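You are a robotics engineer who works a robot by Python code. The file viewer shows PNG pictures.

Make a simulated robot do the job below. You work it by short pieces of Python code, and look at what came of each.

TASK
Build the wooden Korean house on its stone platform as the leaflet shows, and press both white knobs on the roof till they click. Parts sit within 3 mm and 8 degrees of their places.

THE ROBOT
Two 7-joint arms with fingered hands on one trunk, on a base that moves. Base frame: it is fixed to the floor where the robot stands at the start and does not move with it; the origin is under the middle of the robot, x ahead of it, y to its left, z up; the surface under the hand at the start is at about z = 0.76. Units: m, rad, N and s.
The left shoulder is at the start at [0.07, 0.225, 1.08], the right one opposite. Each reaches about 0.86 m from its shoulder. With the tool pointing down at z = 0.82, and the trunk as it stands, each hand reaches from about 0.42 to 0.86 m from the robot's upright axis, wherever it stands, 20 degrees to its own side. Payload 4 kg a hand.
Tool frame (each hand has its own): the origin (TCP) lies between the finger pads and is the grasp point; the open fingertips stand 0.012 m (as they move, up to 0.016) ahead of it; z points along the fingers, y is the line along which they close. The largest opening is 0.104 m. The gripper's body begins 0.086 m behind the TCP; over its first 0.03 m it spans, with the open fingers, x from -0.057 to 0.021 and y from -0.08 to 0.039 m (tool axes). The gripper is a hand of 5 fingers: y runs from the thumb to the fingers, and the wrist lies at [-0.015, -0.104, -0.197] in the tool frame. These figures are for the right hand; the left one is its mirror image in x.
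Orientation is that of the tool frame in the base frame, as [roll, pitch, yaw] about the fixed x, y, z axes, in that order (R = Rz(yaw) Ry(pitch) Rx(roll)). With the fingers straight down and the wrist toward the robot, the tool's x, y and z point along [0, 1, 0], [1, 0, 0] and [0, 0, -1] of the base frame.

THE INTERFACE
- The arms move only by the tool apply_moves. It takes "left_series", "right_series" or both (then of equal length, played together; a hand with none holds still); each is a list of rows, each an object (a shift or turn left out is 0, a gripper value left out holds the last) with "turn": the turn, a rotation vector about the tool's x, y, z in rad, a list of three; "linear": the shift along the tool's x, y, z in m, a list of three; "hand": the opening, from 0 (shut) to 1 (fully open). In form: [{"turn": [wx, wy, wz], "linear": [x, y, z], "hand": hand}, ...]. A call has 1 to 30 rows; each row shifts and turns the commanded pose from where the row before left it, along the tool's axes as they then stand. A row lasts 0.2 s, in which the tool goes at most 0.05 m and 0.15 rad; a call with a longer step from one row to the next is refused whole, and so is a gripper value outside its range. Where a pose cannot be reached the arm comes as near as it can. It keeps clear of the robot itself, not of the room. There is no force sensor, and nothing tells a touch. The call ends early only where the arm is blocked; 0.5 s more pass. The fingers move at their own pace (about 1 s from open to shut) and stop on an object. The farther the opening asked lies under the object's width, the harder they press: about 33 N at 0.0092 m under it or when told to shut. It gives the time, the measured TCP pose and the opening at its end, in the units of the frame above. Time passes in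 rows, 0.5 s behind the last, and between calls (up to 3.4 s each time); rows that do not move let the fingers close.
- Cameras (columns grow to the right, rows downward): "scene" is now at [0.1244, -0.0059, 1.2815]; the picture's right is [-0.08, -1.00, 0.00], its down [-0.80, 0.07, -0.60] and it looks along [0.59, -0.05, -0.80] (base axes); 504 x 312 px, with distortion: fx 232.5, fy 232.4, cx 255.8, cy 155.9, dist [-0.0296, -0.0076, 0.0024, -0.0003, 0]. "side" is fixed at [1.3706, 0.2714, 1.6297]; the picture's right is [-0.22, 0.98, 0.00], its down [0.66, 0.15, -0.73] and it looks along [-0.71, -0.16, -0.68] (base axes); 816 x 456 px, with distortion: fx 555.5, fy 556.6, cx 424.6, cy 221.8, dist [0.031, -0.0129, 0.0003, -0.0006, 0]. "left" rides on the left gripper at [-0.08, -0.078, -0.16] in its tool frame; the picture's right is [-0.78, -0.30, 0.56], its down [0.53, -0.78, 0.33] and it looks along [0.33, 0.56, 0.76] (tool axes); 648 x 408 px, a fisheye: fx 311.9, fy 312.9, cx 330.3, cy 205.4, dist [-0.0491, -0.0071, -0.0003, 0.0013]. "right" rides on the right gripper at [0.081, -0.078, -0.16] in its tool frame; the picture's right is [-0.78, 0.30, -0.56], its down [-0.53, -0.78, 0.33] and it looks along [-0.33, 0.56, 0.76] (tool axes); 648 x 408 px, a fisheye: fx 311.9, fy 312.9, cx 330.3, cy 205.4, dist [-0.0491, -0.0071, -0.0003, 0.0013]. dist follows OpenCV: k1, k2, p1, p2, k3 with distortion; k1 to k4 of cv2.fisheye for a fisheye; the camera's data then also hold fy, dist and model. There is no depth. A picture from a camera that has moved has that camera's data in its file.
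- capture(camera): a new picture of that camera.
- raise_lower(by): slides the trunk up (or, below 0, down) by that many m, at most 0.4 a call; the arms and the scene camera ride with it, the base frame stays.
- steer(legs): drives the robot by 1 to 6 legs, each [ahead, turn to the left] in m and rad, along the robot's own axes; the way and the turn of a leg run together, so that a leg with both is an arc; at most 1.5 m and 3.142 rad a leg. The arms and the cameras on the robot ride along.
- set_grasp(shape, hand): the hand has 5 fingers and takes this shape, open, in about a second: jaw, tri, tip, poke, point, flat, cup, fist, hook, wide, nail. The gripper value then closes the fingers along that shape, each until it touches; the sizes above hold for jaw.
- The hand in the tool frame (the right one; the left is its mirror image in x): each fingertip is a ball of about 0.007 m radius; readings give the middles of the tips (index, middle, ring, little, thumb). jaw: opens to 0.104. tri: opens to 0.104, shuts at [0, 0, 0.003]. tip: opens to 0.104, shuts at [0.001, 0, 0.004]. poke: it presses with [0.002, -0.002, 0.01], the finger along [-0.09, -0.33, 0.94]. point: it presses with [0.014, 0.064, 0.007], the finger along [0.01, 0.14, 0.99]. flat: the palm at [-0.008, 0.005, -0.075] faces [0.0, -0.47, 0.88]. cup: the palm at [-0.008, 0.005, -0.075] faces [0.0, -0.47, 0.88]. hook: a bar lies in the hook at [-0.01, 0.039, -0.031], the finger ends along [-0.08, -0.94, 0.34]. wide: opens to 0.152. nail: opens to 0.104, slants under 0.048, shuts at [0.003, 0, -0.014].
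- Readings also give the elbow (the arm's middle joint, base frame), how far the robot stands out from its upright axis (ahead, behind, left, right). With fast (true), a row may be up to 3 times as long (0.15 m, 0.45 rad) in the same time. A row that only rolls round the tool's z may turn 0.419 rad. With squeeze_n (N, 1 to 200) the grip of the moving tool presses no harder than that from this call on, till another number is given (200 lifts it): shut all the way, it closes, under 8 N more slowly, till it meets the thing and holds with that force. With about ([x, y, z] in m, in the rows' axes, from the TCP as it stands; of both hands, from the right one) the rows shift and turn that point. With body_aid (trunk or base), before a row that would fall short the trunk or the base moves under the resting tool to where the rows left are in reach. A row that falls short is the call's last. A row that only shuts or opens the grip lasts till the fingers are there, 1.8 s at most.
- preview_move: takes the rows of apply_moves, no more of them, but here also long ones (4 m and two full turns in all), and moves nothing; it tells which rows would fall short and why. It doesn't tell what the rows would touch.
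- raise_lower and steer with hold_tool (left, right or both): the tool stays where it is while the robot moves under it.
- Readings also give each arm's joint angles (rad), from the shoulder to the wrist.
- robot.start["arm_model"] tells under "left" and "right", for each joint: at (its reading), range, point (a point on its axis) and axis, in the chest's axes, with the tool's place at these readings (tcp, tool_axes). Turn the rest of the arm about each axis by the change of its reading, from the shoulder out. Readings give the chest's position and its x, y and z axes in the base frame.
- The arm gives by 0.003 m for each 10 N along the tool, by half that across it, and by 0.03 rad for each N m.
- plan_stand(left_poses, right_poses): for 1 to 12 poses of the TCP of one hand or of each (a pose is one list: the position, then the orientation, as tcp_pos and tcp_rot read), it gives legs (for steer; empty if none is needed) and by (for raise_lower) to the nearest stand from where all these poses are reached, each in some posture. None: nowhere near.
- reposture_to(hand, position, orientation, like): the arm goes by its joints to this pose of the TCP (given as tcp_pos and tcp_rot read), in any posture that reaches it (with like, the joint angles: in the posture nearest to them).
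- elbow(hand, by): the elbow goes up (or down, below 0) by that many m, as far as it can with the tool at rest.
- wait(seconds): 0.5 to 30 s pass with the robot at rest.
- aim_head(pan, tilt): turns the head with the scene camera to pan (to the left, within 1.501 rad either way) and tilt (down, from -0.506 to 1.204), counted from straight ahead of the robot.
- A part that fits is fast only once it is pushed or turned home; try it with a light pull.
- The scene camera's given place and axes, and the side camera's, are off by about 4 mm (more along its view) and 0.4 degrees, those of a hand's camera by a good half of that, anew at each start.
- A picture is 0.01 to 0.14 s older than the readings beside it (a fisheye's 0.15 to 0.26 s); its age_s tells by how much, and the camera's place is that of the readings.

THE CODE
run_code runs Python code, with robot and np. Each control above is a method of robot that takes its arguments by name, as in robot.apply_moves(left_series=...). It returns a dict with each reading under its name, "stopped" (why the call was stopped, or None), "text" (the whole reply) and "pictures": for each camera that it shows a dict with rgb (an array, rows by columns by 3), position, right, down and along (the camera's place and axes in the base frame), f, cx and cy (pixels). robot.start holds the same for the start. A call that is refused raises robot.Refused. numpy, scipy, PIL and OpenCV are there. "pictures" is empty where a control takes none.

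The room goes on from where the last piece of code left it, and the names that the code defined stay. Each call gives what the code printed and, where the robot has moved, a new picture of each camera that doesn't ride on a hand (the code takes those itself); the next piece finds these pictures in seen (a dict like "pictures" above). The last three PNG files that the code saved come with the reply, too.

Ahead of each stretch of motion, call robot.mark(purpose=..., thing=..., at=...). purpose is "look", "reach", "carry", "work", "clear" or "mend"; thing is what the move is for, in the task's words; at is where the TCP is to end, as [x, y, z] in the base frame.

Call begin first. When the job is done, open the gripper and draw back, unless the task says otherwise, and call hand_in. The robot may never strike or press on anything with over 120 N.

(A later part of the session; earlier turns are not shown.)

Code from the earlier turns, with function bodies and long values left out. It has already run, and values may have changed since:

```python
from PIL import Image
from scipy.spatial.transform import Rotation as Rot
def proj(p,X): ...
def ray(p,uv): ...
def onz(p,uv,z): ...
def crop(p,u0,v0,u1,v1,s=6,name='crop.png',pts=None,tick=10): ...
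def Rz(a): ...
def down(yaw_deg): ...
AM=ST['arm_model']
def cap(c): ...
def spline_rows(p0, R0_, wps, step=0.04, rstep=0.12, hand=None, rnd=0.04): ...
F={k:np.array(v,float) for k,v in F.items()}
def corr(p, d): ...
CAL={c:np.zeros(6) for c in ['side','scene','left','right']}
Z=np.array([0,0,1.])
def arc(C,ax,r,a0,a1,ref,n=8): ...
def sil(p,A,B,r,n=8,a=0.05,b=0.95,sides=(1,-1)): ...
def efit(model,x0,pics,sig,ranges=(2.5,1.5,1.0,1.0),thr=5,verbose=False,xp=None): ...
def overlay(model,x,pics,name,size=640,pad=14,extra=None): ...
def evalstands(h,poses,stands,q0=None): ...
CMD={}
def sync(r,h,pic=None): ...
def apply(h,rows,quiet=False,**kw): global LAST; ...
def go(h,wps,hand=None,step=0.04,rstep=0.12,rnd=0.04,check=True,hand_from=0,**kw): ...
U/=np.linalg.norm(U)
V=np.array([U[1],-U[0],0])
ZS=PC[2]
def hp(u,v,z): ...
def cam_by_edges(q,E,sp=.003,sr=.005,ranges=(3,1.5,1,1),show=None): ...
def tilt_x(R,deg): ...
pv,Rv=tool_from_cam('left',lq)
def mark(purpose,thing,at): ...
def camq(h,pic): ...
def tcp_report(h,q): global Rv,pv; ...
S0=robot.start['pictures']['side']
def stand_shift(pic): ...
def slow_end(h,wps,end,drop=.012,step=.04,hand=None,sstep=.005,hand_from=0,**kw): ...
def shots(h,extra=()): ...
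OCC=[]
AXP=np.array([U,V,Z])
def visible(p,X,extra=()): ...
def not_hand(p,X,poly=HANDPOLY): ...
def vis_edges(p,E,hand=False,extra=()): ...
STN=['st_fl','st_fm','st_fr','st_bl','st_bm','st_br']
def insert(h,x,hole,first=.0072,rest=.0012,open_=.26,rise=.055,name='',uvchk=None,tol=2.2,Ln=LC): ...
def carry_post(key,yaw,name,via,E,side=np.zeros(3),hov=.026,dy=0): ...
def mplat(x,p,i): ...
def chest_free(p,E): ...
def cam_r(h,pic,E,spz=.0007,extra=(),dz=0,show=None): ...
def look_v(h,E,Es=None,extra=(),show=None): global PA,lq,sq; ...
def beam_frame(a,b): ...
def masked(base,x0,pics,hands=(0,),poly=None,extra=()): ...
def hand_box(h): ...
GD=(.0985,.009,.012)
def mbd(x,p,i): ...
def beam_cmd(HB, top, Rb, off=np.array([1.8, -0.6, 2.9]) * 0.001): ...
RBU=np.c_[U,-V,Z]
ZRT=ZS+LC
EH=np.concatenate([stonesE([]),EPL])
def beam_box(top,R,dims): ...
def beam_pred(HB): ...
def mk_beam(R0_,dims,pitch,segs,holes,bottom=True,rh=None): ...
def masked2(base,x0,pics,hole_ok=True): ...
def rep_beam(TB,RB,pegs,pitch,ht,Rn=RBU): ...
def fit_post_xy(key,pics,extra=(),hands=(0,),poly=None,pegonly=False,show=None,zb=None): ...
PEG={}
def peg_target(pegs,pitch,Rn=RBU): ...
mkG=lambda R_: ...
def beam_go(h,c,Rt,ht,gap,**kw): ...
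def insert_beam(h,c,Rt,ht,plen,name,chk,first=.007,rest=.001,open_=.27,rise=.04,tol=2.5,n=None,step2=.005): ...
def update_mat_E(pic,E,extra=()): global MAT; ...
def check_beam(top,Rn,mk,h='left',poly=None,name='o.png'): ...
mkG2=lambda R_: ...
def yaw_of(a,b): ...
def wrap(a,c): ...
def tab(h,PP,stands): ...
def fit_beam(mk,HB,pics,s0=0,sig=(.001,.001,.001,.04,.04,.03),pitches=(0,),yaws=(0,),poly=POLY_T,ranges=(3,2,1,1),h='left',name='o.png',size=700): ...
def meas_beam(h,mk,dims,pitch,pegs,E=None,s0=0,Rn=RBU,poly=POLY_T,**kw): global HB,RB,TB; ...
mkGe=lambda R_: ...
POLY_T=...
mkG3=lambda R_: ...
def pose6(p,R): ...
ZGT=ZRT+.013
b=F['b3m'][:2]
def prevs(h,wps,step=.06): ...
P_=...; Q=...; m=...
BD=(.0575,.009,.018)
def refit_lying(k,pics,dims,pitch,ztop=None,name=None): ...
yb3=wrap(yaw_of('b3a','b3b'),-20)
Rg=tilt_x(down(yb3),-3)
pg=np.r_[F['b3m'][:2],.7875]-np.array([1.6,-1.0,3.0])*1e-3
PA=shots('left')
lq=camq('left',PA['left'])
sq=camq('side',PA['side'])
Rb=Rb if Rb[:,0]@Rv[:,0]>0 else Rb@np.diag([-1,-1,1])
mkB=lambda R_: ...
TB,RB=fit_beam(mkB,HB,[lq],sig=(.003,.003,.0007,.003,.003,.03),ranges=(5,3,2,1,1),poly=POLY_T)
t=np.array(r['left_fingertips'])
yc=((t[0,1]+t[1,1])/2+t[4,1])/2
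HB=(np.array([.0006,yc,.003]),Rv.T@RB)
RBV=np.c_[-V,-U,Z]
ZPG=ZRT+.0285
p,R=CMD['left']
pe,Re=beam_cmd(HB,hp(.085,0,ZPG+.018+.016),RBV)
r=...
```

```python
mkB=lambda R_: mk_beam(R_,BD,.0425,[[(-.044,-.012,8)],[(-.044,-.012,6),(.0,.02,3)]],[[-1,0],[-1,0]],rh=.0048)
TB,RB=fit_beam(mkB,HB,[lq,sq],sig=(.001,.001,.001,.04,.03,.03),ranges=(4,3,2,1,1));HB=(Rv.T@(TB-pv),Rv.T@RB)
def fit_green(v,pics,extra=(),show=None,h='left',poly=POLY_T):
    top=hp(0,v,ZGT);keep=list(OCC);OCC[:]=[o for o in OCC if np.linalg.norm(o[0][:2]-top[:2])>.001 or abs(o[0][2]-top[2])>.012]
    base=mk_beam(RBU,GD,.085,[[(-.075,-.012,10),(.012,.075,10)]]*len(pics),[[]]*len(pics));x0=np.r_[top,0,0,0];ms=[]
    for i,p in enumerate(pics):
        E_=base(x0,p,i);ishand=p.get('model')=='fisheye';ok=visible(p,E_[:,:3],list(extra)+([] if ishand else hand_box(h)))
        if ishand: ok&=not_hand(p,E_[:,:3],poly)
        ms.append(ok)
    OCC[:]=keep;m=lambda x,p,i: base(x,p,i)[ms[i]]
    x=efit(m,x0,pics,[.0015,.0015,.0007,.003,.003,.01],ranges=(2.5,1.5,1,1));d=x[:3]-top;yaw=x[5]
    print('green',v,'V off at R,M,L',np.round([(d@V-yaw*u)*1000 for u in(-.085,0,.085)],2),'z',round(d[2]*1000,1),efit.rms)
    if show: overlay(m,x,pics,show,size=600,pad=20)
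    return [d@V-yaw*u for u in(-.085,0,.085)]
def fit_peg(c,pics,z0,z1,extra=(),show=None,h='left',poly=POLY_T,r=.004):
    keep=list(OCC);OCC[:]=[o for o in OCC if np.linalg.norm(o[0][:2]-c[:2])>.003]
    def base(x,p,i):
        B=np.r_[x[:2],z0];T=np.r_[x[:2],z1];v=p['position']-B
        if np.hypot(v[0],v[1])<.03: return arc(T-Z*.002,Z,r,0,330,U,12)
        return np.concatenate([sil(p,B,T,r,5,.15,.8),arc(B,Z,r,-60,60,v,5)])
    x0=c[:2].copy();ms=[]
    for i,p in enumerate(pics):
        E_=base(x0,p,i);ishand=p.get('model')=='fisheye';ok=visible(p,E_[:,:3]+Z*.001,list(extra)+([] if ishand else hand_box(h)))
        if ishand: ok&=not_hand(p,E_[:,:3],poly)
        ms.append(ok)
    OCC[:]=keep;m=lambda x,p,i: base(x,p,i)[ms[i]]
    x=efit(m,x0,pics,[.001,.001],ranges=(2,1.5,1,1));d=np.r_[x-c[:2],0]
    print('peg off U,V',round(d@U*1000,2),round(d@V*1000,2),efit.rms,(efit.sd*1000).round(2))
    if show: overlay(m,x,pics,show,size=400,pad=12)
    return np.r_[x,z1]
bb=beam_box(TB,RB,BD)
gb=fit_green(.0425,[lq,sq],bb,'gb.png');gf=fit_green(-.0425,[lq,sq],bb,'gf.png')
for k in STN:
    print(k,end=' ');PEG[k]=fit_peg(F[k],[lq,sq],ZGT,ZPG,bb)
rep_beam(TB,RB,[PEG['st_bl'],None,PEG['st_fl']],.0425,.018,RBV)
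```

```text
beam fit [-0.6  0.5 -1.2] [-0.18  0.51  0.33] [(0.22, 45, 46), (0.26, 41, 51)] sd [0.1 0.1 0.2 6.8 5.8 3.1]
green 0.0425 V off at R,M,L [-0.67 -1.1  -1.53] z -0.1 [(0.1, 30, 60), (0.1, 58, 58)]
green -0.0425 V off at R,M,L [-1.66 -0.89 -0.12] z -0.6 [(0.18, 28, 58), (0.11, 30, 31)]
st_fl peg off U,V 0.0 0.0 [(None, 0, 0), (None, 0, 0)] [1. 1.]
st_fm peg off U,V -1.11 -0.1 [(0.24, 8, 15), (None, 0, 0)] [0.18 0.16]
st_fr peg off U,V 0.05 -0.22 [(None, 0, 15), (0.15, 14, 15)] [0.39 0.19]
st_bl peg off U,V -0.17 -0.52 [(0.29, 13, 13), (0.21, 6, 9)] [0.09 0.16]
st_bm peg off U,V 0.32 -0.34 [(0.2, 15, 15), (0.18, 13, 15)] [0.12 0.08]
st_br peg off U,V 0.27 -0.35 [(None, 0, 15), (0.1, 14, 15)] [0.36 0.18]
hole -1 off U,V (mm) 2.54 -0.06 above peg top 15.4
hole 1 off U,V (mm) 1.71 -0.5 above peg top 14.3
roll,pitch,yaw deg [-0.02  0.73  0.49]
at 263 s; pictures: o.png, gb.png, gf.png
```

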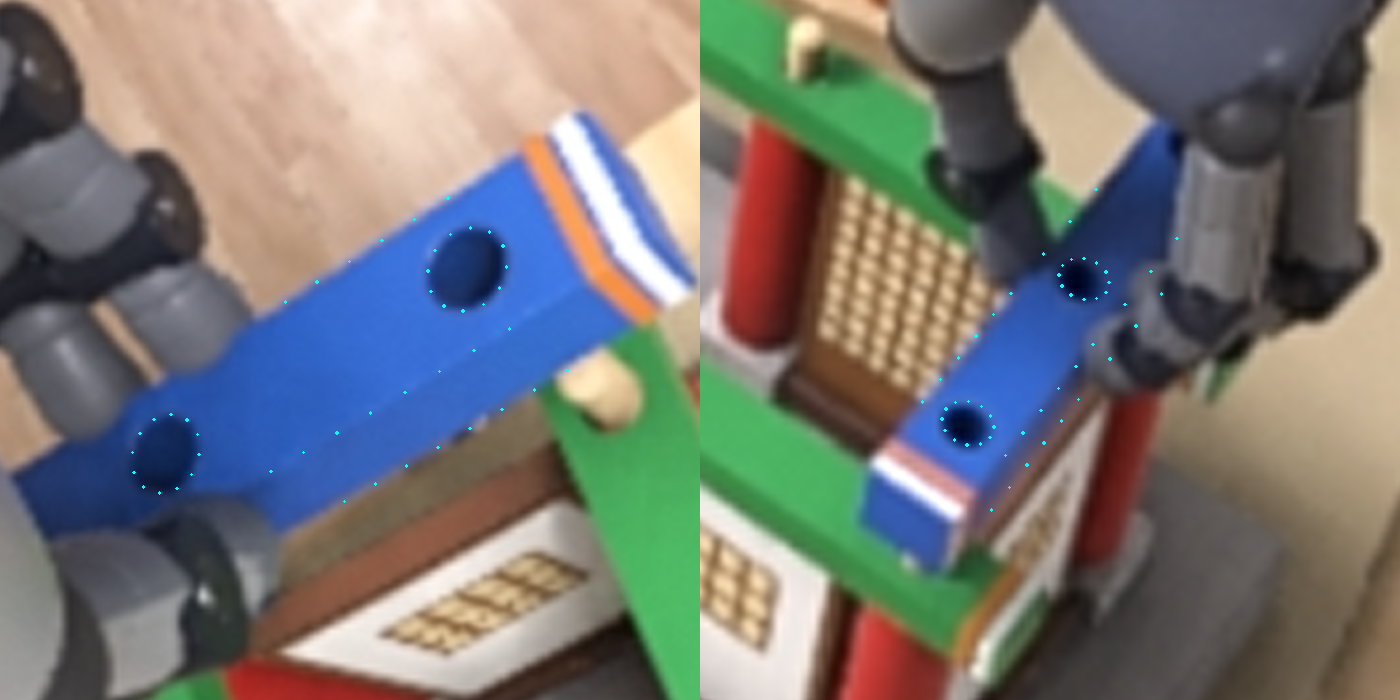

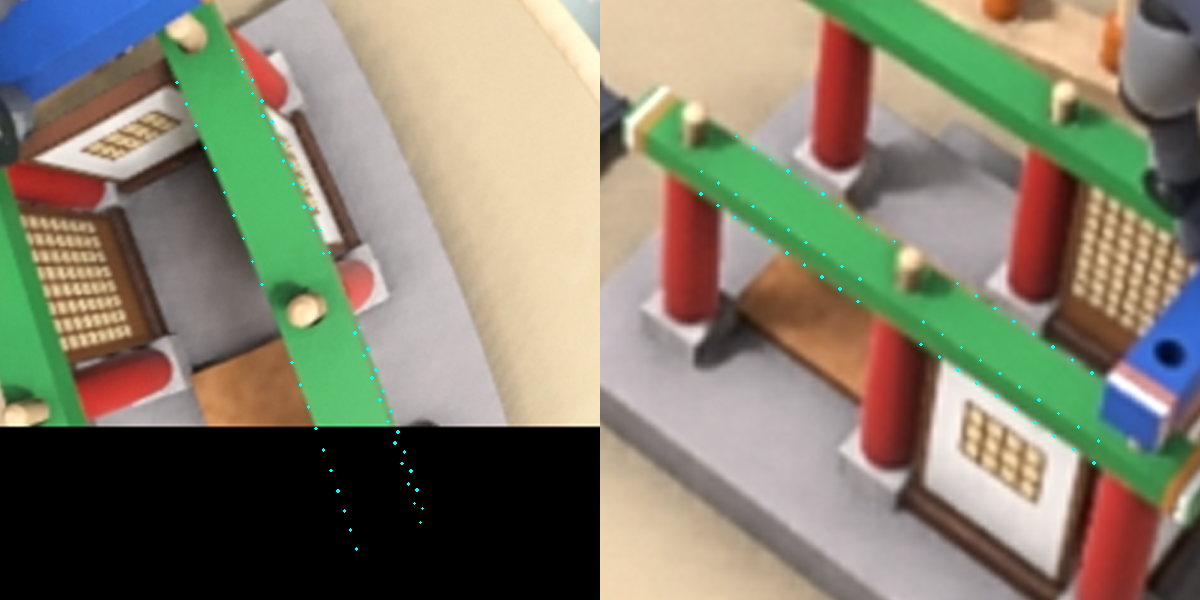

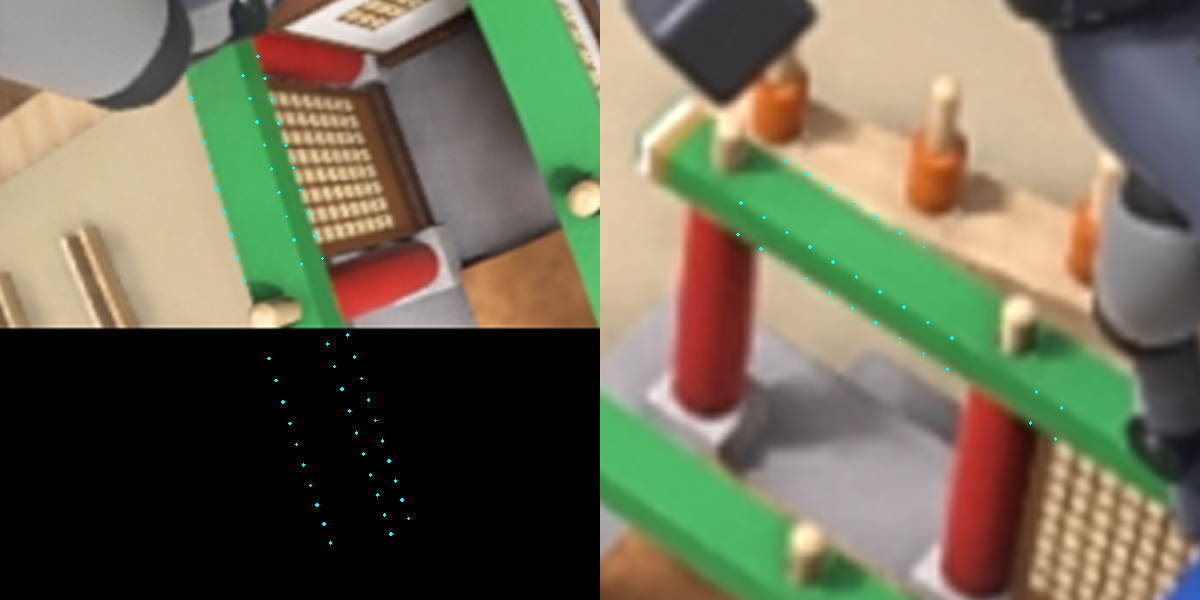

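```python
PEG['st_bl']=F['st_bl']+Z*(ZPG-ZS)-U*.0002-V*.0007;PEG['st_fl']=F['st_fl']+Z*(ZPG-ZS)-U*.0004+V*.0001
pegsL=[PEG['st_bl'],None,PEG['st_fl']];cL,RtL=peg_target(pegsL,.0425,RBV)
beam_go('left',cL,RtL,.018,.004)
meas_beam('left',mkB,BD,.0425,pegsL,Rn=RBV,sig=(.0007,.0007,.0007,.02,.02,.02),yaws=(0,-.015))
```

```text
t 264.2 cmd [0.8565 0.3415 0.9382] dev(mm) [ 2.5 -0.3  2. ] rot(mrad) [-3. -2.  0.] open 0.0126 stopped None q [0.48, 1.0, -0.23, 1.1, 0.31, -1.44, 1.36]
left tcp shift [ 0.3  0.1 -0.3] turn [-0.1  0.3 -1.1] [(0.1, 52, 88)]
side cam shift [-0.  -0.   0.1] turn [ 0. -0.  0.] [(0.1, 90, 105)]
tcp [0.8592 0.3414 0.9399] minus cmd (mm) [ 2.8 -0.1  1.7] [-3.9 -3.  -1.5]
beam fit [-0.  -0.6  0.8] [-0.37  0.34 -0.12] [(0.2, 46, 46), (0.3, 46, 51)] sd [0.1 0.1 0.2 6.  5.4 2.9]
hole -1 off U,V (mm) -1.61 1.43 above peg top 3.8
hole 1 off U,V (mm) -1.06 0.7 above peg top 3.3
roll,pitch,yaw deg [-0.4   0.38 -0.19]
at 264 s; pictures: scene, side, o.png
```

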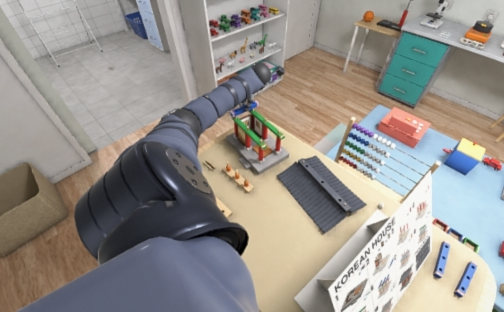

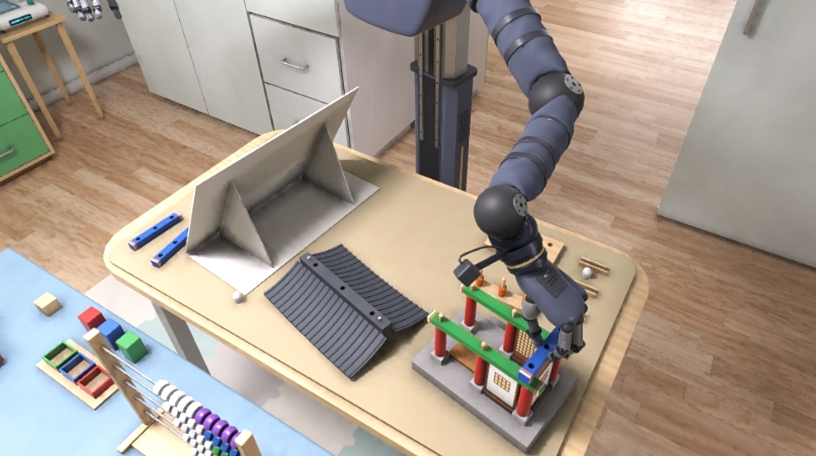

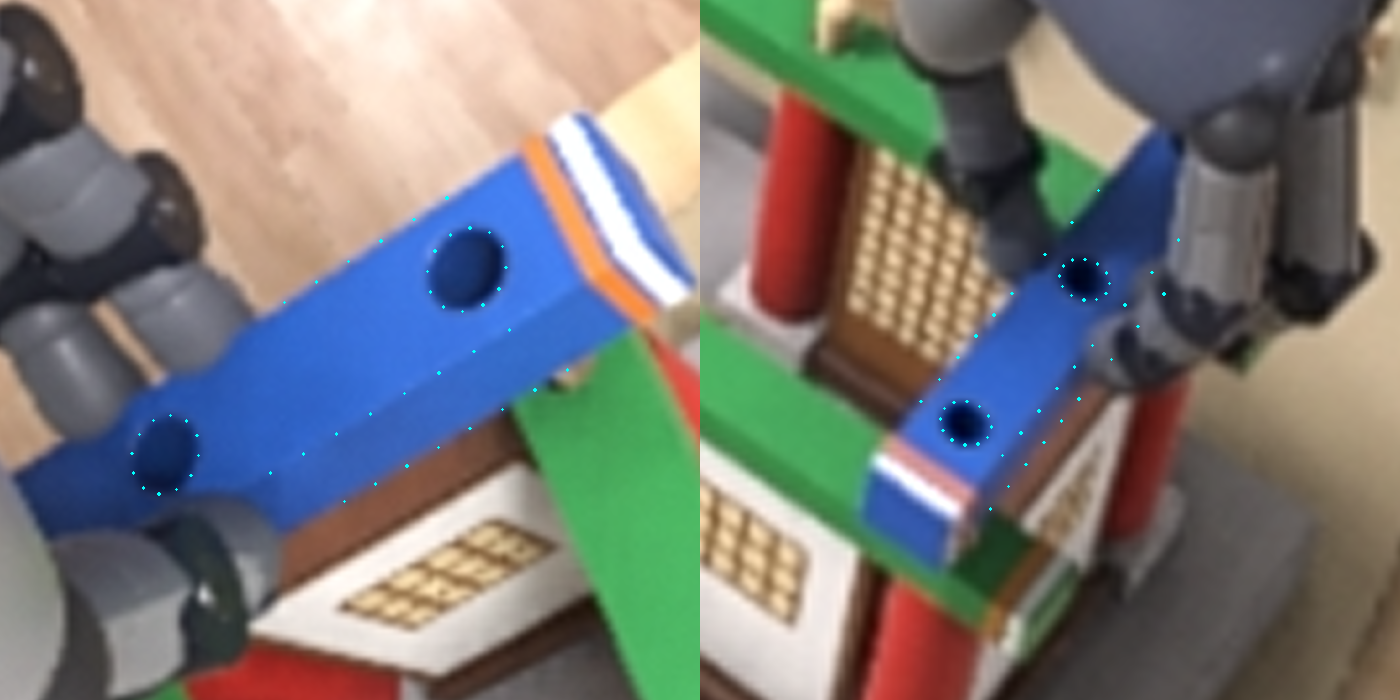

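```python
ok=insert_beam('left',cL,RtL,.018,.0155,'blue cross beam, left end',[TB-RB[:,0]*.0425],first=.006,rise=.035)
OCC.append((hp(.085,0,ZGT+.009),AXP,np.array([.0095,.0575,.0095])))
PA=shots('left');update_mat_E(PA['side'],EH,hand_box('left'));stand_shift(PA['side'])
look_v('left',EH)
mkB2=lambda R_: mk_beam(R_,BD,.0425,[[(-.044,-.012,8)],[(-.044,.044,12)]],[[-1,0],[-1,0,1]],rh=.0048)
xs=check_beam(hp(.085,0,ZGT+.018),RBV,mkB2)
SIDE_L=PA['side']
```

```text
t 265.3 cmd [0.8563 0.3433 0.9286] dev(mm) [3.5 0.2 3.1] rot(mrad) [-5.  1.  3.] open 0.0126 stopped None q [0.48, 0.99, -0.24, 1.06, 0.3, -1.42, 1.36]
extra dz 1.1 shift px [([-0.05999999865889549, -0.009999999776482582], 0.998)]
t 266.0 cmd [0.8563 0.3433 0.9201] dev(mm) [2.4 0.4 2.6] rot(mrad) [-5.  1.  3.] open 0.0126 stopped None q [0.48, 0.98, -0.24, 1.05, 0.3, -1.4, 1.36]
extra dz 0.6
t 268.3 cmd [0.8563 0.3433 0.9551] dev(mm) [ 1.4 -0.7  2.4] rot(mrad) [-4. -2.  3.] open 0.0278 stopped None q [0.49, 1.02, -0.22, 1.12, 0.32, -1.48, 1.34]
mat [5.2 1.1 3.9] [(0.1, 98, 107)]
stand moved (mm) [[22.5, 2.9], [36.6, 23.2]]
left tcp shift [ 0.4  1.6 -1. ] turn [ 1.5 -0.3 -0.5] [(0.11, 52, 89)]
side cam shift [-0.1  0.  -0. ] turn [ 0. -0. -0.] [(0.09, 92, 107)]
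tcp [0.8581 0.3441 0.9565] minus cmd (mm) [1.8 0.9 1.4] [-3.4 -3.1  3.2]
seat off U,V,z (mm) [-0.4 -0.9 -0.1] rot deg [ 0.42 -0.41  1.09] [(0.2, 45, 46), (0.11, 39, 39)]
at 268 s; pictures: scene, side, o.png
```

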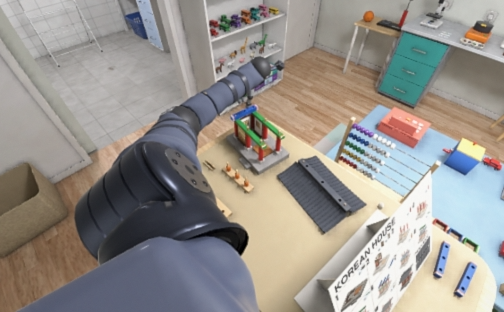

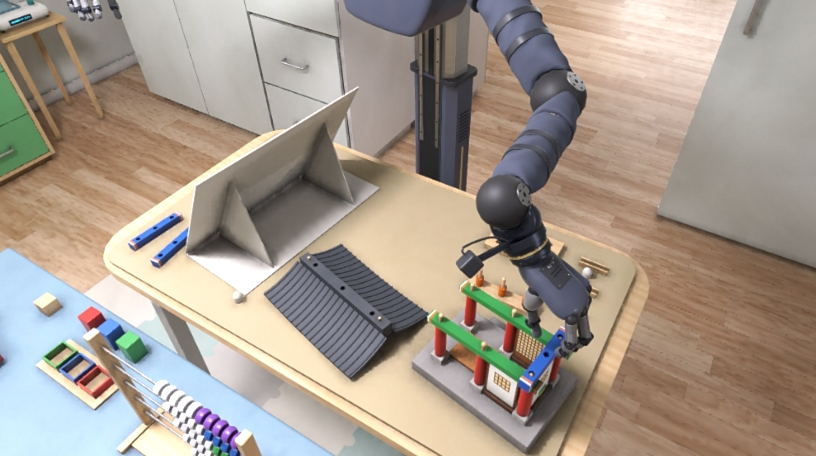

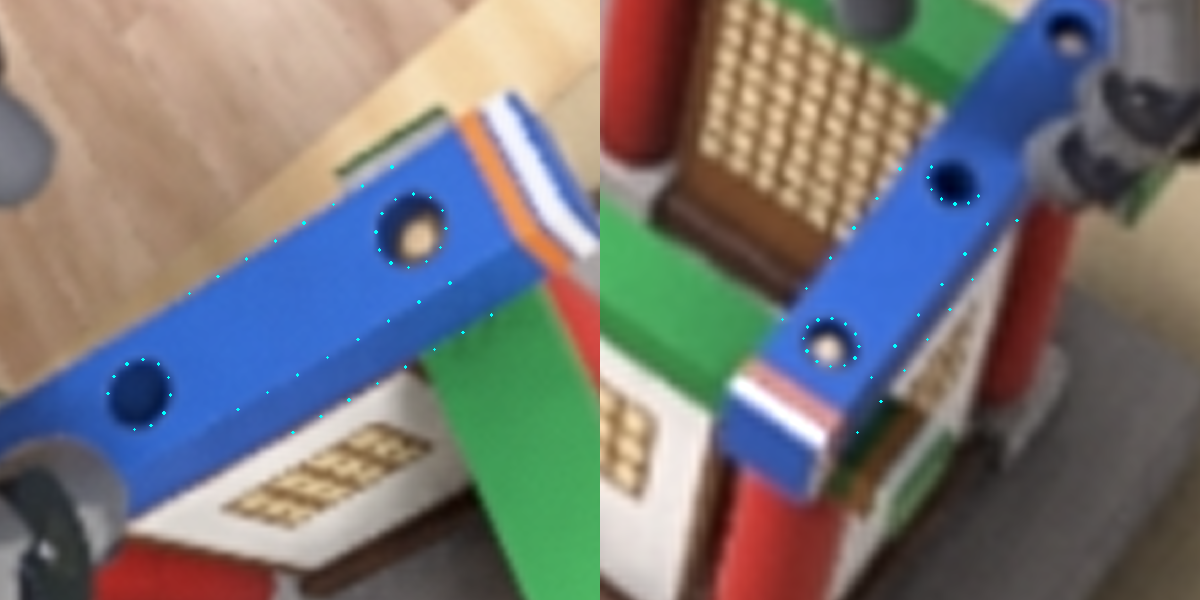

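```python
sc=cap('scene');scq=camq('scene',sc) if 'scene' in CAL else None
print(CAL.keys())
sq=cam_by_edges(camq('side',PA['side']),vis_edges(sq,EH,False,hand_box('left')),sp=.001,sr=.0005)
sq0=camq('side',PA['side'])
refit_lying('b2',[sq0],BD,.0425,name='o0.png')
refit_lying('b1',[scq],BD,.0425,name='o1.png')
for k in('b1','b2','b3','g3'): print(k,F[k+'m'].round(4),yaw_of(k+'a',k+'b'))
SB0=np.array([.263+.036,-.28+.012,.767]);SB1=np.array([.645+.0225,-.42+.003,.767]);ST0=np.array([.31+.035,-.134+.018,1.027]);ST1=np.array([.70+.03,-.276+.0,1.027])
crop(sc,380,150,504,312,s=6,name='o2.png',pts=proj(scq,np.array([SB0,SB1,ST0,ST1])))
def stand_pts():
    a,b=np.meshgrid(np.linspace(0,1,14),np.linspace(0,1,10));a=a.ravel()[:,None];b=b.ravel()[:,None]
    return (SB0*(1-a)+SB1*a)*(1-b)+(ST0*(1-a)+ST1*a)*b
SP=stand_pts()
def arm_clear(P,s):
    Rb=Rz(np.radians(s[2]));W=P@Rb.T+[s[0],s[1],s[3]];o=9
    for a,b in((1,3),(3,5)):
        t=np.linspace(0,1,8)[:,None];X=W[a]*(1-t)+W[b]*t;o=min(o,np.linalg.norm(X[:,None]-SP,axis=2).min())
    return o
PR_={'b1':(F['b1m']+Z*.002,82),'b2':(F['b2m']+Z*.002,70),'g3':(F['g3m']+Z*.004,77),'xM':(hp(0,0,.95),62),'xMl':(hp(0,0,.92),62),'xR':(hp(-.085,0,.92),62),'ridge':(hp(0,0,.955),-28),'ridgeh':(hp(0,0,1.0),-28),'knob1':(np.array([.759,-.244,.785]),40),'kR':(hp(-.105,0,1.0),40)}
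PL_={'or1':(np.array([.6228,.216,.8]),-10),'or3':(np.array([.6548,.3106,.8]),-10),'orL':(hp(.085,0,.94),0),'orR':(hp(-.085,0,.94),0),'knob2':(np.array([.54,.424,.785]),0),'kL':(hp(.105,0,1.0),0),'roof':(F['rf_m'],-32),'roofP':(hp(0,0,1.0),-28)}
stands=[(x,y,d,z) for x in(.15,.19,.23) for y in(0,.04,.08,.12) for d in(10,20,30) for z in(1.22,1.29,1.36)]
def tab2(h,PP,stands,seeds):
    best=None
    for q0 in seeds:
        m,Q,P=evalstands(h,[(p,down(y)) for p,y in PP.values()],stands,q0)
        c=np.array([[arm_clear(P[i,j],s) for j in range(m.shape[1])] for i,s in enumerate(stands)])
        sc_=np.minimum(m,(c-.075)*10)
        if best is None: best=[sc_,m,c,Q]
        else:
            k=sc_>best[0]
            for A,B in zip(best,[sc_,m,c,Q]): A[k]=B[k]
    return best
bR=tab2('right',PR_,stands,[[.3,.6,-.4,1.3,-.5,-1.1,0],[.5,1.2,-.2,1.1,2.1,-1.4,-1.1],[-.3,.8,.3,1.6,1.,-1.,0],[.4,.9,.2,1.1,1.1,-1,-.5]])
bL=tab2('left',PL_,stands,[[-.3,.8,.4,1.6,1.,-1.,-.3]])
tot=np.minimum(bR[0].min(1),bL[0].min(1))
print(list(PR_),list(PL_))
for i in np.argsort(-tot)[:8]: print(stands[i],tot[i].round(2),'\n R',bR[1][i].round(2),'clear',bR[2][i].round(2),'\n L',bL[1][i].round(2))
```

```text
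dict_keys(['side', 'scene', 'left', 'right'])
b2 [  2.4   2.   -0.1  -0.   -0.  -36.3] [(0.2, 72, 72)]
b1 [  2.7   5.2  -0.   -0.1  -0.  -77.2] [(0.14, 71, 72)]
b1 [ 0.6483 -0.4423  0.7853] 77.5323395797598
b2 [ 0.6167 -0.5096  0.7853] 67.53445429960057
b3 [ 0.2746 -0.1453  0.7853] 158.26265438329293
g3 [ 0.3076 -0.4201  0.7791] 77.24239599452619
['b1', 'b2', 'g3', 'xM', 'xMl', 'xR', 'ridge', 'ridgeh', 'knob1', 'kR'] ['or1', 'or3', 'orL', 'orR', 'knob2', 'kL', 'roof', 'roofP']
(0.19, 0, 30, 1.29) -0.45 
 R [0.51 0.45 0.2  0.74 0.69 0.98 0.32 0.28 0.92 0.73] clear [0.22 0.22 0.22 0.16 0.16 0.09 0.22 0.24 0.03 0.15] 
 L [ 0.66  0.71 -0.06  0.4   0.92 -0.07  0.01  0.29]
(0.23, 0, 20, 1.22) -0.45 
 R [0.48 0.43 0.12 0.59 0.58 0.83 0.18 0.2  0.67 0.71] clear [0.19 0.19 0.18 0.14 0.13 0.07 0.18 0.19 0.03 0.15] 
 L [0.5  0.66 0.72 0.7  0.52 0.67 0.36 0.83]
(0.23, 0, 30, 1.36) -0.45 
 R [0.46 0.2  0.26 0.75 0.71 0.92 0.34 0.24 0.83 0.69] clear [0.22 0.24 0.25 0.18 0.18 0.11 0.26 0.27 0.03 0.15] 
 L [0.66 0.7  0.04 0.45 0.89 0.13 0.04 0.49]
(0.23, 0, 20, 1.29) -0.45 
 R [0.77 0.53 0.19 0.56 0.53 0.78 0.13 0.17 0.85 0.73] clear [0.22 0.24 0.23 0.17 0.16 0.08 0.23 0.24 0.03 0.15] 
 L [0.68 0.84 0.63 0.7  0.71 0.63 0.32 0.79]
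(0.19, 0, 20, 1.22) -0.45 
 R [0.53 0.47 0.16 0.54 0.53 0.8  0.07 0.11 0.8  0.75] clear [0.2  0.2  0.19 0.14 0.13 0.07 0.18 0.19 0.03 0.14] 
 L [0.63 0.8  0.45 0.67 0.61 0.38 0.29 0.67]
(0.23, 0.04, 20, 1.22) -0.45 
 R [0.44 0.4  0.13 0.71 0.7  0.82 0.3  0.32 0.73 0.63] clear [0.17 0.17 0.16 0.14 0.13 0.07 0.19 0.19 0.03 0.14] 
 L [0.5  0.63 0.72 0.68 0.44 0.73 0.25 0.78]
(0.19, 0, 20, 1.29) -0.45 
 R [ 0.62  0.51  0.23  0.47  0.4   0.75 -0.19  0.01  0.98  0.78] clear [0.22 0.25 0.24 0.18 0.17 0.09 0.24 0.24 0.03 0.14] 
 L [0.78 0.85 0.33 0.62 0.8  0.32 0.24 0.63]
(0.15, 0, 20, 1.22) -0.45 
 R [ 0.56  0.51  0.19  0.3   0.25  0.75 -0.13 -0.17  0.94  0.79] clear [0.21 0.21 0.21 0.15 0.14 0.07 0.18 0.19 0.03 0.13] 
 L [ 0.78  0.88  0.    0.57  0.72 -0.24  0.2   0.37]
at 268 s; pictures: o0.png, o1.png, o2.png
```

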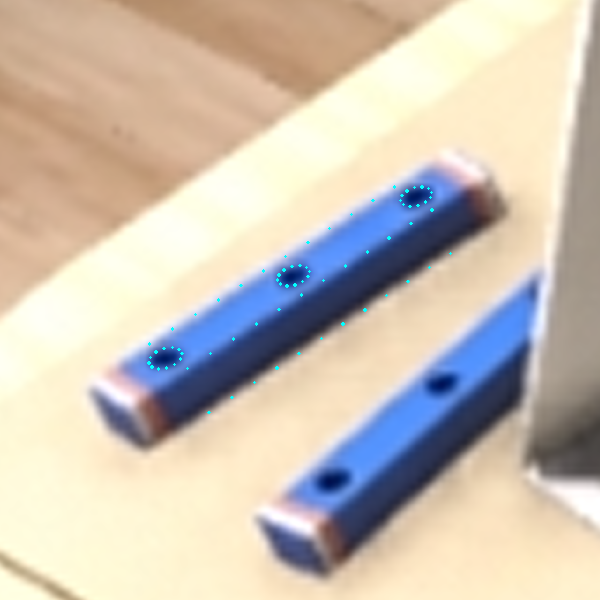

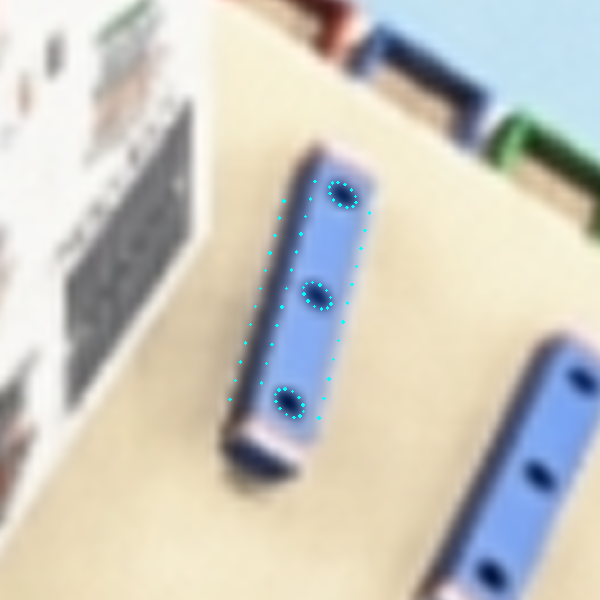

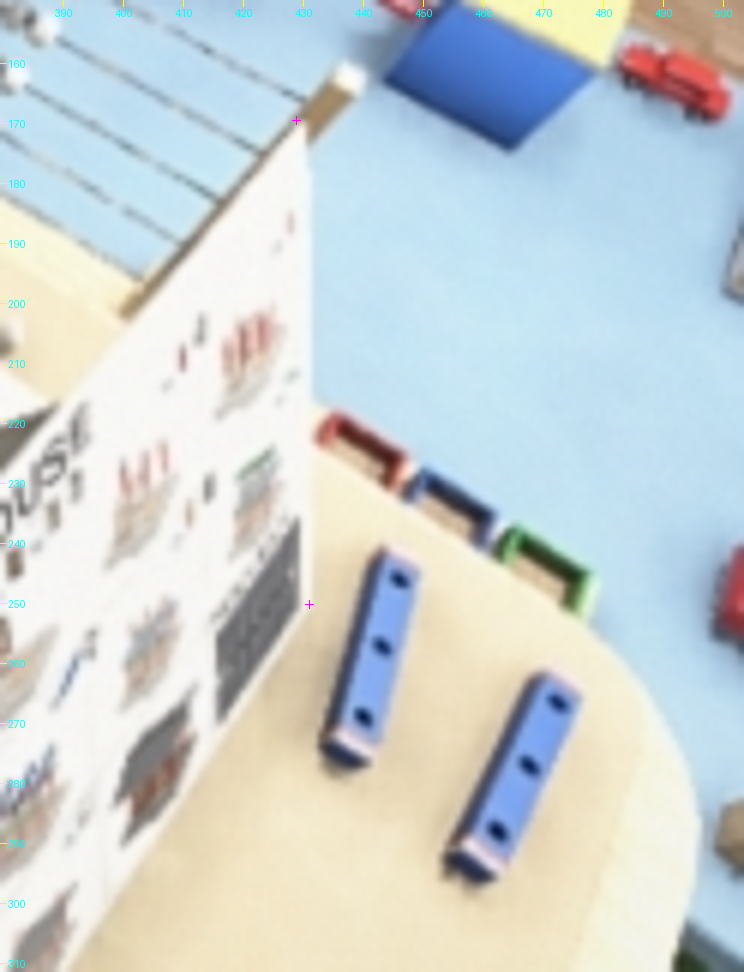

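```python
k1=np.array([.759,-.244,.785])
PRk={'k1_-50':(k1,-50),'k1_-20':(k1,-20),'k1_140':(k1,140),'kR_-20':(hp(-.105,0,1.0),-20)}
bK=tab2('right',PRk,stands,[[.3,.6,-.4,1.3,-.5,-1.1,0],[.5,1.2,-.2,1.1,2.1,-1.4,-1.1],[-.3,.8,.3,1.6,1.,-1.,0],[.4,.9,.2,1.1,1.1,-1,-.5],[0,1.8,0,1.8,0,-1,0]])
bKL=tab2('left',{'k1_-70':(k1,-70),'k1_-90':(k1,-90)},stands,[[-.3,.8,.4,1.6,1.,-1.,-.3]])
keep=[0,1,2,3,4,5,6,7,9]
tot=np.minimum(bR[1][:,keep].min(1),bL[1].min(1))
for i in np.argsort(-tot)[:8]: print(stands[i],tot[i].round(2),'\n R',bR[1][i].round(2),'clear',bR[2][i].round(2),'\n L',bL[1][i].round(2),'\n K',bK[1][i].round(2),bK[2][i].round(2),bKL[1][i].round(2),bKL[2][i].round(2))
i=stands.index((.23,.04,20,1.29));print(bR[3][i].round(2))
print(np.array(AM['right']['range']).round(2))
```

```text
(0.23, 0.04, 20, 1.29) 0.21 
 R [0.55 0.4  0.21 0.67 0.65 0.88 0.3  0.29 0.91 0.67] clear [0.22 0.22 0.21 0.16 0.15 0.08 0.23 0.25 0.03 0.14] 
 L [0.69 0.8  0.66 0.63 0.64 0.68 0.22 0.74] 
 K [0.62 0.69 0.48 0.27] [0.02 0.02 0.05 0.25] [-4.29 -2.95] [0.36 0.34]
(0.23, 0.08, 10, 1.22) 0.18 
 R [0.52 0.43 0.18 0.57 0.56 0.81 0.21 0.22 0.87 0.7 ] clear [0.18 0.17 0.17 0.15 0.13 0.06 0.19 0.19 0.03 0.14] 
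 L [0.4  0.48 0.77 0.59 0.29 0.75 0.34 0.82] 
 K [0.51 0.62 0.36 0.39] [0.02 0.01 0.04 0.19] [-3.6 -2.6] [0.39 0.35]
(0.19, 0.04, 20, 1.22) 0.16 
 R [0.48 0.44 0.16 0.66 0.65 0.91 0.31 0.32 0.86 0.75] clear [0.18 0.18 0.18 0.14 0.13 0.07 0.18 0.19 0.03 0.13] 
 L [0.64 0.77 0.5  0.6  0.54 0.45 0.18 0.66] 
 K [ 0.5  -0.46  0.38  0.37] [0.02 0.02 0.04 0.2 ] [-4.34 -3.08] [0.36 0.35]
(0.19, 0.08, 10, 1.22) 0.15 
 R [0.44 0.26 0.22 0.5  0.49 0.76 0.15 0.16 1.02 0.79] clear [0.18 0.18 0.19 0.15 0.14 0.07 0.18 0.19 0.03 0.13] 
 L [0.52 0.61 0.8  0.64 0.38 0.77 0.29 0.83] 
 K [0.52 0.76 0.14 0.41] [0.02 0.02 0.02 0.2 ] [-2.67 -2.4 ] [0.33 0.31]
(0.23, 0, 20, 1.29) 0.13 
 R [0.77 0.53 0.19 0.56 0.53 0.78 0.13 0.17 0.85 0.73] clear [0.22 0.24 0.23 0.17 0.16 0.08 0.23 0.24 0.03 0.15] 
 L [0.68 0.84 0.63 0.7  0.71 0.63 0.32 0.79] 
 K [0.54 0.67 0.51 0.27] [0.02 0.02 0.06 0.24] [-3.74 -2.45] [0.33 0.3 ]
(0.19, 0.04, 20, 1.29) 0.13 
 R [0.44 0.24 0.24 0.62 0.58 0.85 0.25 0.29 1.02 0.79] clear [0.22 0.22 0.22 0.17 0.16 0.09 0.23 0.24 0.03 0.14] 
 L [0.72 0.8  0.39 0.56 0.73 0.39 0.13 0.63] 
 K [0.59 0.81 0.19 0.31] [0.02 0.02 0.03 0.24] [-3.03 -3.05] [0.32 0.32]
(0.23, 0.08, 20, 1.22) 0.13 
 R [0.41 0.37 0.13 0.83 0.81 0.73 0.31 0.33 0.75 0.54] clear [0.15 0.16 0.15 0.14 0.13 0.06 0.19 0.19 0.03 0.14] 
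 L [0.52 0.61 0.68 0.59 0.38 0.7  0.14 0.72] 
 K [-0.46  0.54  0.41  0.35] [0.07 0.02 0.05 0.19] [-3.17 -4.71] [0.35 0.41]
(0.23, 0.04, 20, 1.22) 0.13 
 R [0.44 0.4  0.13 0.71 0.7  0.82 0.3  0.32 0.73 0.63] clear [0.17 0.17 0.16 0.14 0.13 0.07 0.19 0.19 0.03 0.14] 
 L [0.5  0.63 0.72 0.68 0.44 0.73 0.25 0.78] 
 K [ 0.4  -0.38  0.45  0.36] [0.02 0.02 0.06 0.19] [-2.59 -4.2 ] [0.31 0.38]
[[-0.45  0.87  0.51  1.05  1.66 -1.46 -1.99]
 [-0.46  0.84  0.71  0.85  1.6  -1.51 -2.04]
 [-0.95  0.09  1.15  1.51  1.4  -1.69 -2.35]
 [ 1.04  0.27 -1.16  1.28  0.91 -1.01  0.17]
 [ 0.99  0.25 -1.14  1.23  0.87 -0.96  0.14]
 [ 0.85  0.48 -1.08  1.6   0.81 -1.04  0.22]
 [ 1.2  -0.09 -1.4   0.96  0.53 -1.71  1.84]
 [ 1.38 -0.06 -1.57  1.03  0.79 -1.72  1.92]
 [-0.04  1.31 -0.72  1.6   1.42 -0.22 -0.29]
 [ 1.1   0.57 -1.28  1.85  0.71 -1.27  0.89]]
[[-1.15  2.97]
 [-0.4   2.57]
 [-2.57  2.57]
 [ 0.03  2.51]
 [-2.86  2.86]
 [-2.01  2.01]
 [-3.    3.  ]]
at 268 s; pictures: none, as the robot has not moved
```

```python
a=crop(S0,390,40,490,200,s=6,name=None);b=crop(PA['side'],390,40,490,200,s=6,name=None)
M=Image.new('RGB',(1200,960));M.paste(a,(0,0));M.paste(b,(600,0));M.save('o.png')
q=corr(S0,CAL['side'])
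def lat(u,v,base,hd):
    d=ray(q,np.array([u,v])).ravel();c=q['position'];n=np.array([-d[1],d[0]]);n/=np.linalg.norm(n)
    off=(c[:2]-np.array(base))@n;nb=Rz(-hd)[:2,:2]@n;t=((np.array(base)-c[:2])@d[:2])/(d[:2]@d[:2])
    return nb.round(3),round(off,3),'z',round(c[2]+t*d[2],2)
print(robot.start.keys());print(robot.start.get('robot x, y, heading'))
```

```text
dict_keys(['stopped', 'text', 'time', 'left_tcp_pos', 'left_tcp_rot', 'left_opening', 'left_shape', 'left_fingertips', 'left_joint angles', 'left_elbow', 'right_tcp_pos', 'right_tcp_rot', 'right_opening', 'right_shape', 'right_fingertips', 'right_joint angles', 'right_elbow', 'trunk travel left (down, up)', 'robot x, y, heading', 'stands out', 'chest position', 'chest axes', 'head pan, tilt', 'pictures', 'arm_model'])
[-0.001, -0.002, -0.004]
at 268 s; pictures: o.png
```

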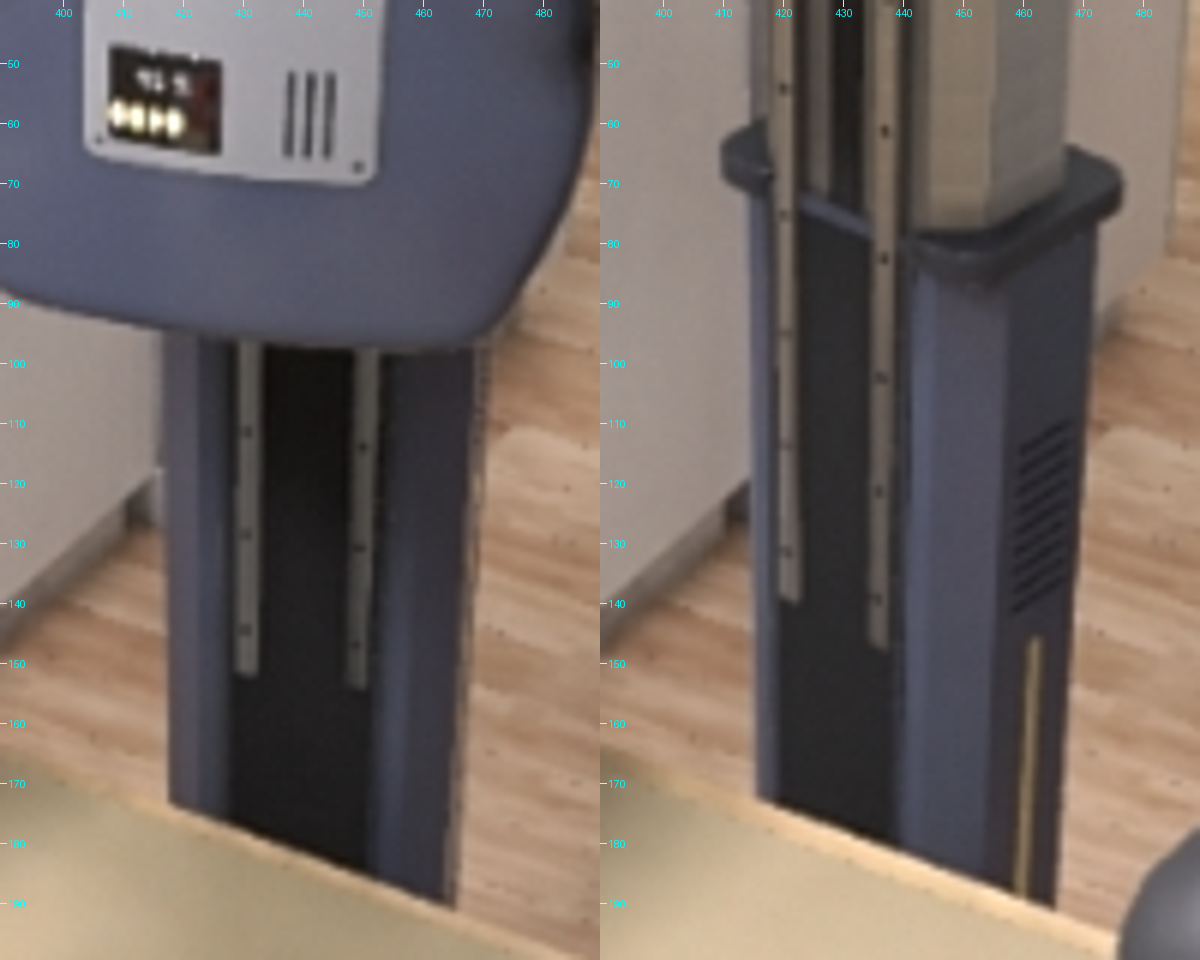

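```python
b0=(-.001,-.002);b1=tuple(LAST['robot x, y, heading'][:2]);h1=LAST['robot x, y, heading'][2]
L0=lat(417,140,b0,-.004);R0l=lat(467.5,140,b0,-.004);L1=lat(414.8,140,b1,h1);R1l=lat(468.5,140,b1,h1)
print(L0,R0l,L1,R1l)
for nm,u0,u1 in(('rail r',430.3,420.8),('rail l',449,435.7)):
    a=lat(u0,140,b0,-.004);b=lat(u1,140,b1,h1);print(nm,np.linalg.solve(np.array([a[0],b[0]]),[a[1],b[1]]).round(3))
print(lat(455.5,140,b1,h1),lat(444,140,b1,h1))
# chest bottom
print(robot.start['chest position'],lat(440,97,b0,0))
X=ray(q,np.array([430,96.])).ravel();c=q['position']
for xx_ in(.05,.1,.15): t=(xx_-c[0])/X[0];print(xx_,(c+t*X).round(3))
```

```text
(array([ 0.241, -0.971]), np.float64(0.057), 'z', np.float64(0.68)) (array([ 0.134, -0.991]), np.float64(-0.095), 'z', np.float64(0.68)) (array([ 0.692, -0.722]), np.float64(-0.003), 'z', np.float64(0.73)) (array([ 0.605, -0.797]), np.float64(-0.155), 'z', np.float64(0.74))
rail r [-0.062 -0.031]
rail l [-0.06  0.03]
(array([ 0.627, -0.779]), np.float64(-0.118), 'z', np.float64(0.74)) (array([ 0.646, -0.764]), np.float64(-0.086), 'z', np.float64(0.74))
[-0.0008, 0.0009, 1.0798] (array([ 0.19 , -0.982]), np.float64(-0.01), 'z', np.float64(0.82))
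0.05 [ 0.05  -0.01   0.853]
0.1 [0.1   0.001 0.883]
0.15 [0.15  0.011 0.912]
at 268 s; pictures: none, as the robot has not moved
```

```python
X=onz(q,np.array([658,213.]),0).ravel();print('door corner',X.round(2), onz(q,np.array([816,268.]),0).ravel().round(2))
p,R=CMD['left'];pw=np.array([.60,.44,.95]);Rw=down(0)
mark('clear','left hand, out of the right hand\'s way',pw)
go('left',[(p+np.array([-.03,.015,.012]),R),(pw,Rw)],hand=.36)
bx,by,bh=LAST['robot x, y, heading'];tx,ty,th=.222,.045,np.radians(20)
ch=np.arctan2(ty-by,tx-bx);dist=np.hypot(tx-bx,ty-by);h1=2*ch-th;turn2=th-h1;arcl=dist*(turn2/2)/np.sin(turn2/2)
legs=[[0.,float(h1-bh)],[float(arcl),float(turn2)]];print(legs)
robot.mark(purpose='reach',thing='blue cross beam, right of the leaflet',at=[.862,-.251,1.104])
r=robot.steer(legs=legs,hold_tool='left');LAST=r;print(r['text'])
for h in('left','right'): sync(r,h)
print(CMD)
```

```text
door corner [-0.63  0.87  0.  ] [-0.43  1.44  0.  ]
t 270.8 cmd [0.6  0.44 0.95] dev(mm) [1.7 0.2 3.2] rot(mrad) [-2. -4.  0.] open 0.0369 stopped None q [-0.85, 0.6, 1.17, 1.78, 1.12, -1.1, -0.18]
[[0.0, 1.4152233393027709], [0.16029542174290093, -0.5451574889039048]]
time: 274.6
left_tcp_pos: [0.6043, 0.4409, 0.9529]
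left_tcp_rot: [3.138, 0.008, 1.58]
left_opening: 0.0369
left_shape: tri
left_fingertips: [[-0.009, 0.0259, 0.004], [0.0091, 0.026, 0.0041], [0.0246, -0.0064, -0.0563], [0.0373, -0.0085, -0.062], [0.0001, -0.0271, 0.0032]]
left_joint angles: [-0.503, 0.949, 0.62, 1.773, 1.026, -1.047, 0.044]
left_elbow: [0.192, 0.4492, 1.1239]
right_tcp_pos: [0.4888, -0.6367, 1.1044]
right_tcp_rot: [2.751, -0.147, 2.269]
right_opening: 0.1034
right_shape: jaw
right_fingertips: [[0.0064, 0.058, 0.0031], [-0.011, 0.059, 0.0048], [-0.0275, 0.0584, 0.0003], [-0.0433, 0.0566, -0.0189], [-0.0006, -0.0591, 0.0025]]
right_joint angles: [0.51, 1.232, -0.192, 1.124, 2.161, -1.464, -1.143]
right_elbow: [0.1295, -0.5989, 1.1976]
trunk travel left (down, up): [-0.785, 0.155]
robot x, y, heading: [0.0933, -0.0453, -0.198]
stands out: [0.579, 0.27, 0.641, 0.724]
chest position: [0.0964, -0.0419, 1.2894]
chest axes: [[0.9802, -0.1982, 0.0], [0.1982, 0.9802, 0.0], [0.0, 0.0, 1.0]]
head pan, tilt: [0.977, 0.85]
cut short: leg 1
{'left': (array([0.60162273, 0.4405127 , 0.95299573]), array([[-0.00525704,  0.99997958,  0.00363465],
       [ 0.99995418,  0.00528591, -0.00798087],
       [-0.00799991,  0.00359253, -0.99996155]])), 'right': (array([ 0.48090453, -0.63712062,  1.10433436]), array([[-0.63291434,  0.74632678,  0.20595092],
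       [ 0.76024052,  0.54876772,  0.34769002],
       [ 0.14647115,  0.37663023, -0.91471081]]))}
at 275 s; pictures: scene, side
```

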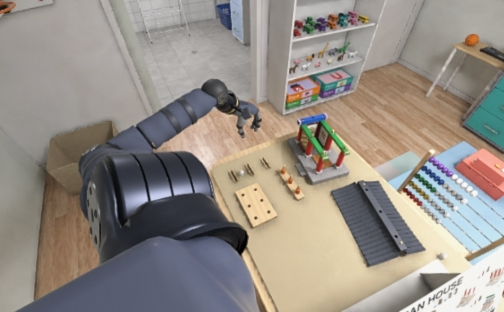

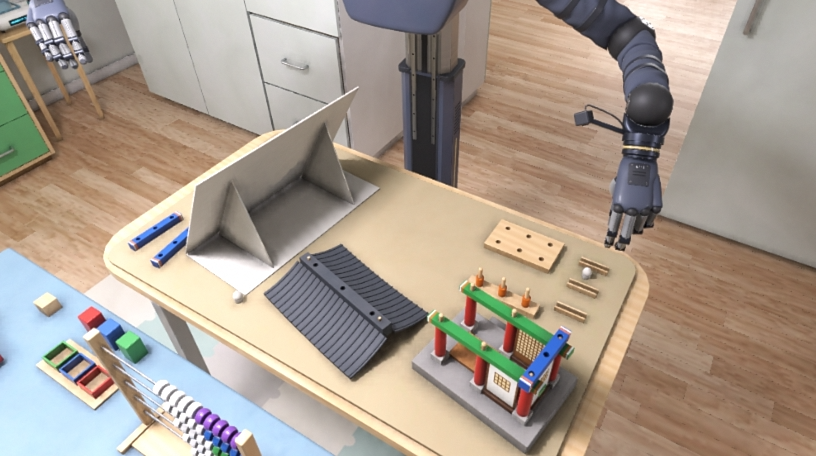

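```python
print(r['stopped'],{k:v for k,v in r.items() if k not in('text','pictures') and 'left' not in k and 'right' not in k})
pr=cap('right');pl=cap('left')
Image.fromarray(pr['rgb']).resize((1296,816),Image.BICUBIC).save('r.png')
Image.fromarray(pl['rgb']).resize((1296,816),Image.BICUBIC).save('l.png')
stand_shift(seen['side'])
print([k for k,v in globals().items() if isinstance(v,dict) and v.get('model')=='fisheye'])
```

```text
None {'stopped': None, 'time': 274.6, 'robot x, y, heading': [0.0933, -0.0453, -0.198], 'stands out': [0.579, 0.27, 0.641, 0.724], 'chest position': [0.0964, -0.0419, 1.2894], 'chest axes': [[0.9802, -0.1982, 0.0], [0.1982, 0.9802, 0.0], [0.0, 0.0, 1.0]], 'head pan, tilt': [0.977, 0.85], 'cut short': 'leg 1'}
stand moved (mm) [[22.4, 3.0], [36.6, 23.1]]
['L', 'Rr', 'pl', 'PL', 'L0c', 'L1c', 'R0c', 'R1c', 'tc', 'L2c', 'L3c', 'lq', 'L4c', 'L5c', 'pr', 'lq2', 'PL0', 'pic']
at 275 s; pictures: r.png, l.png
```

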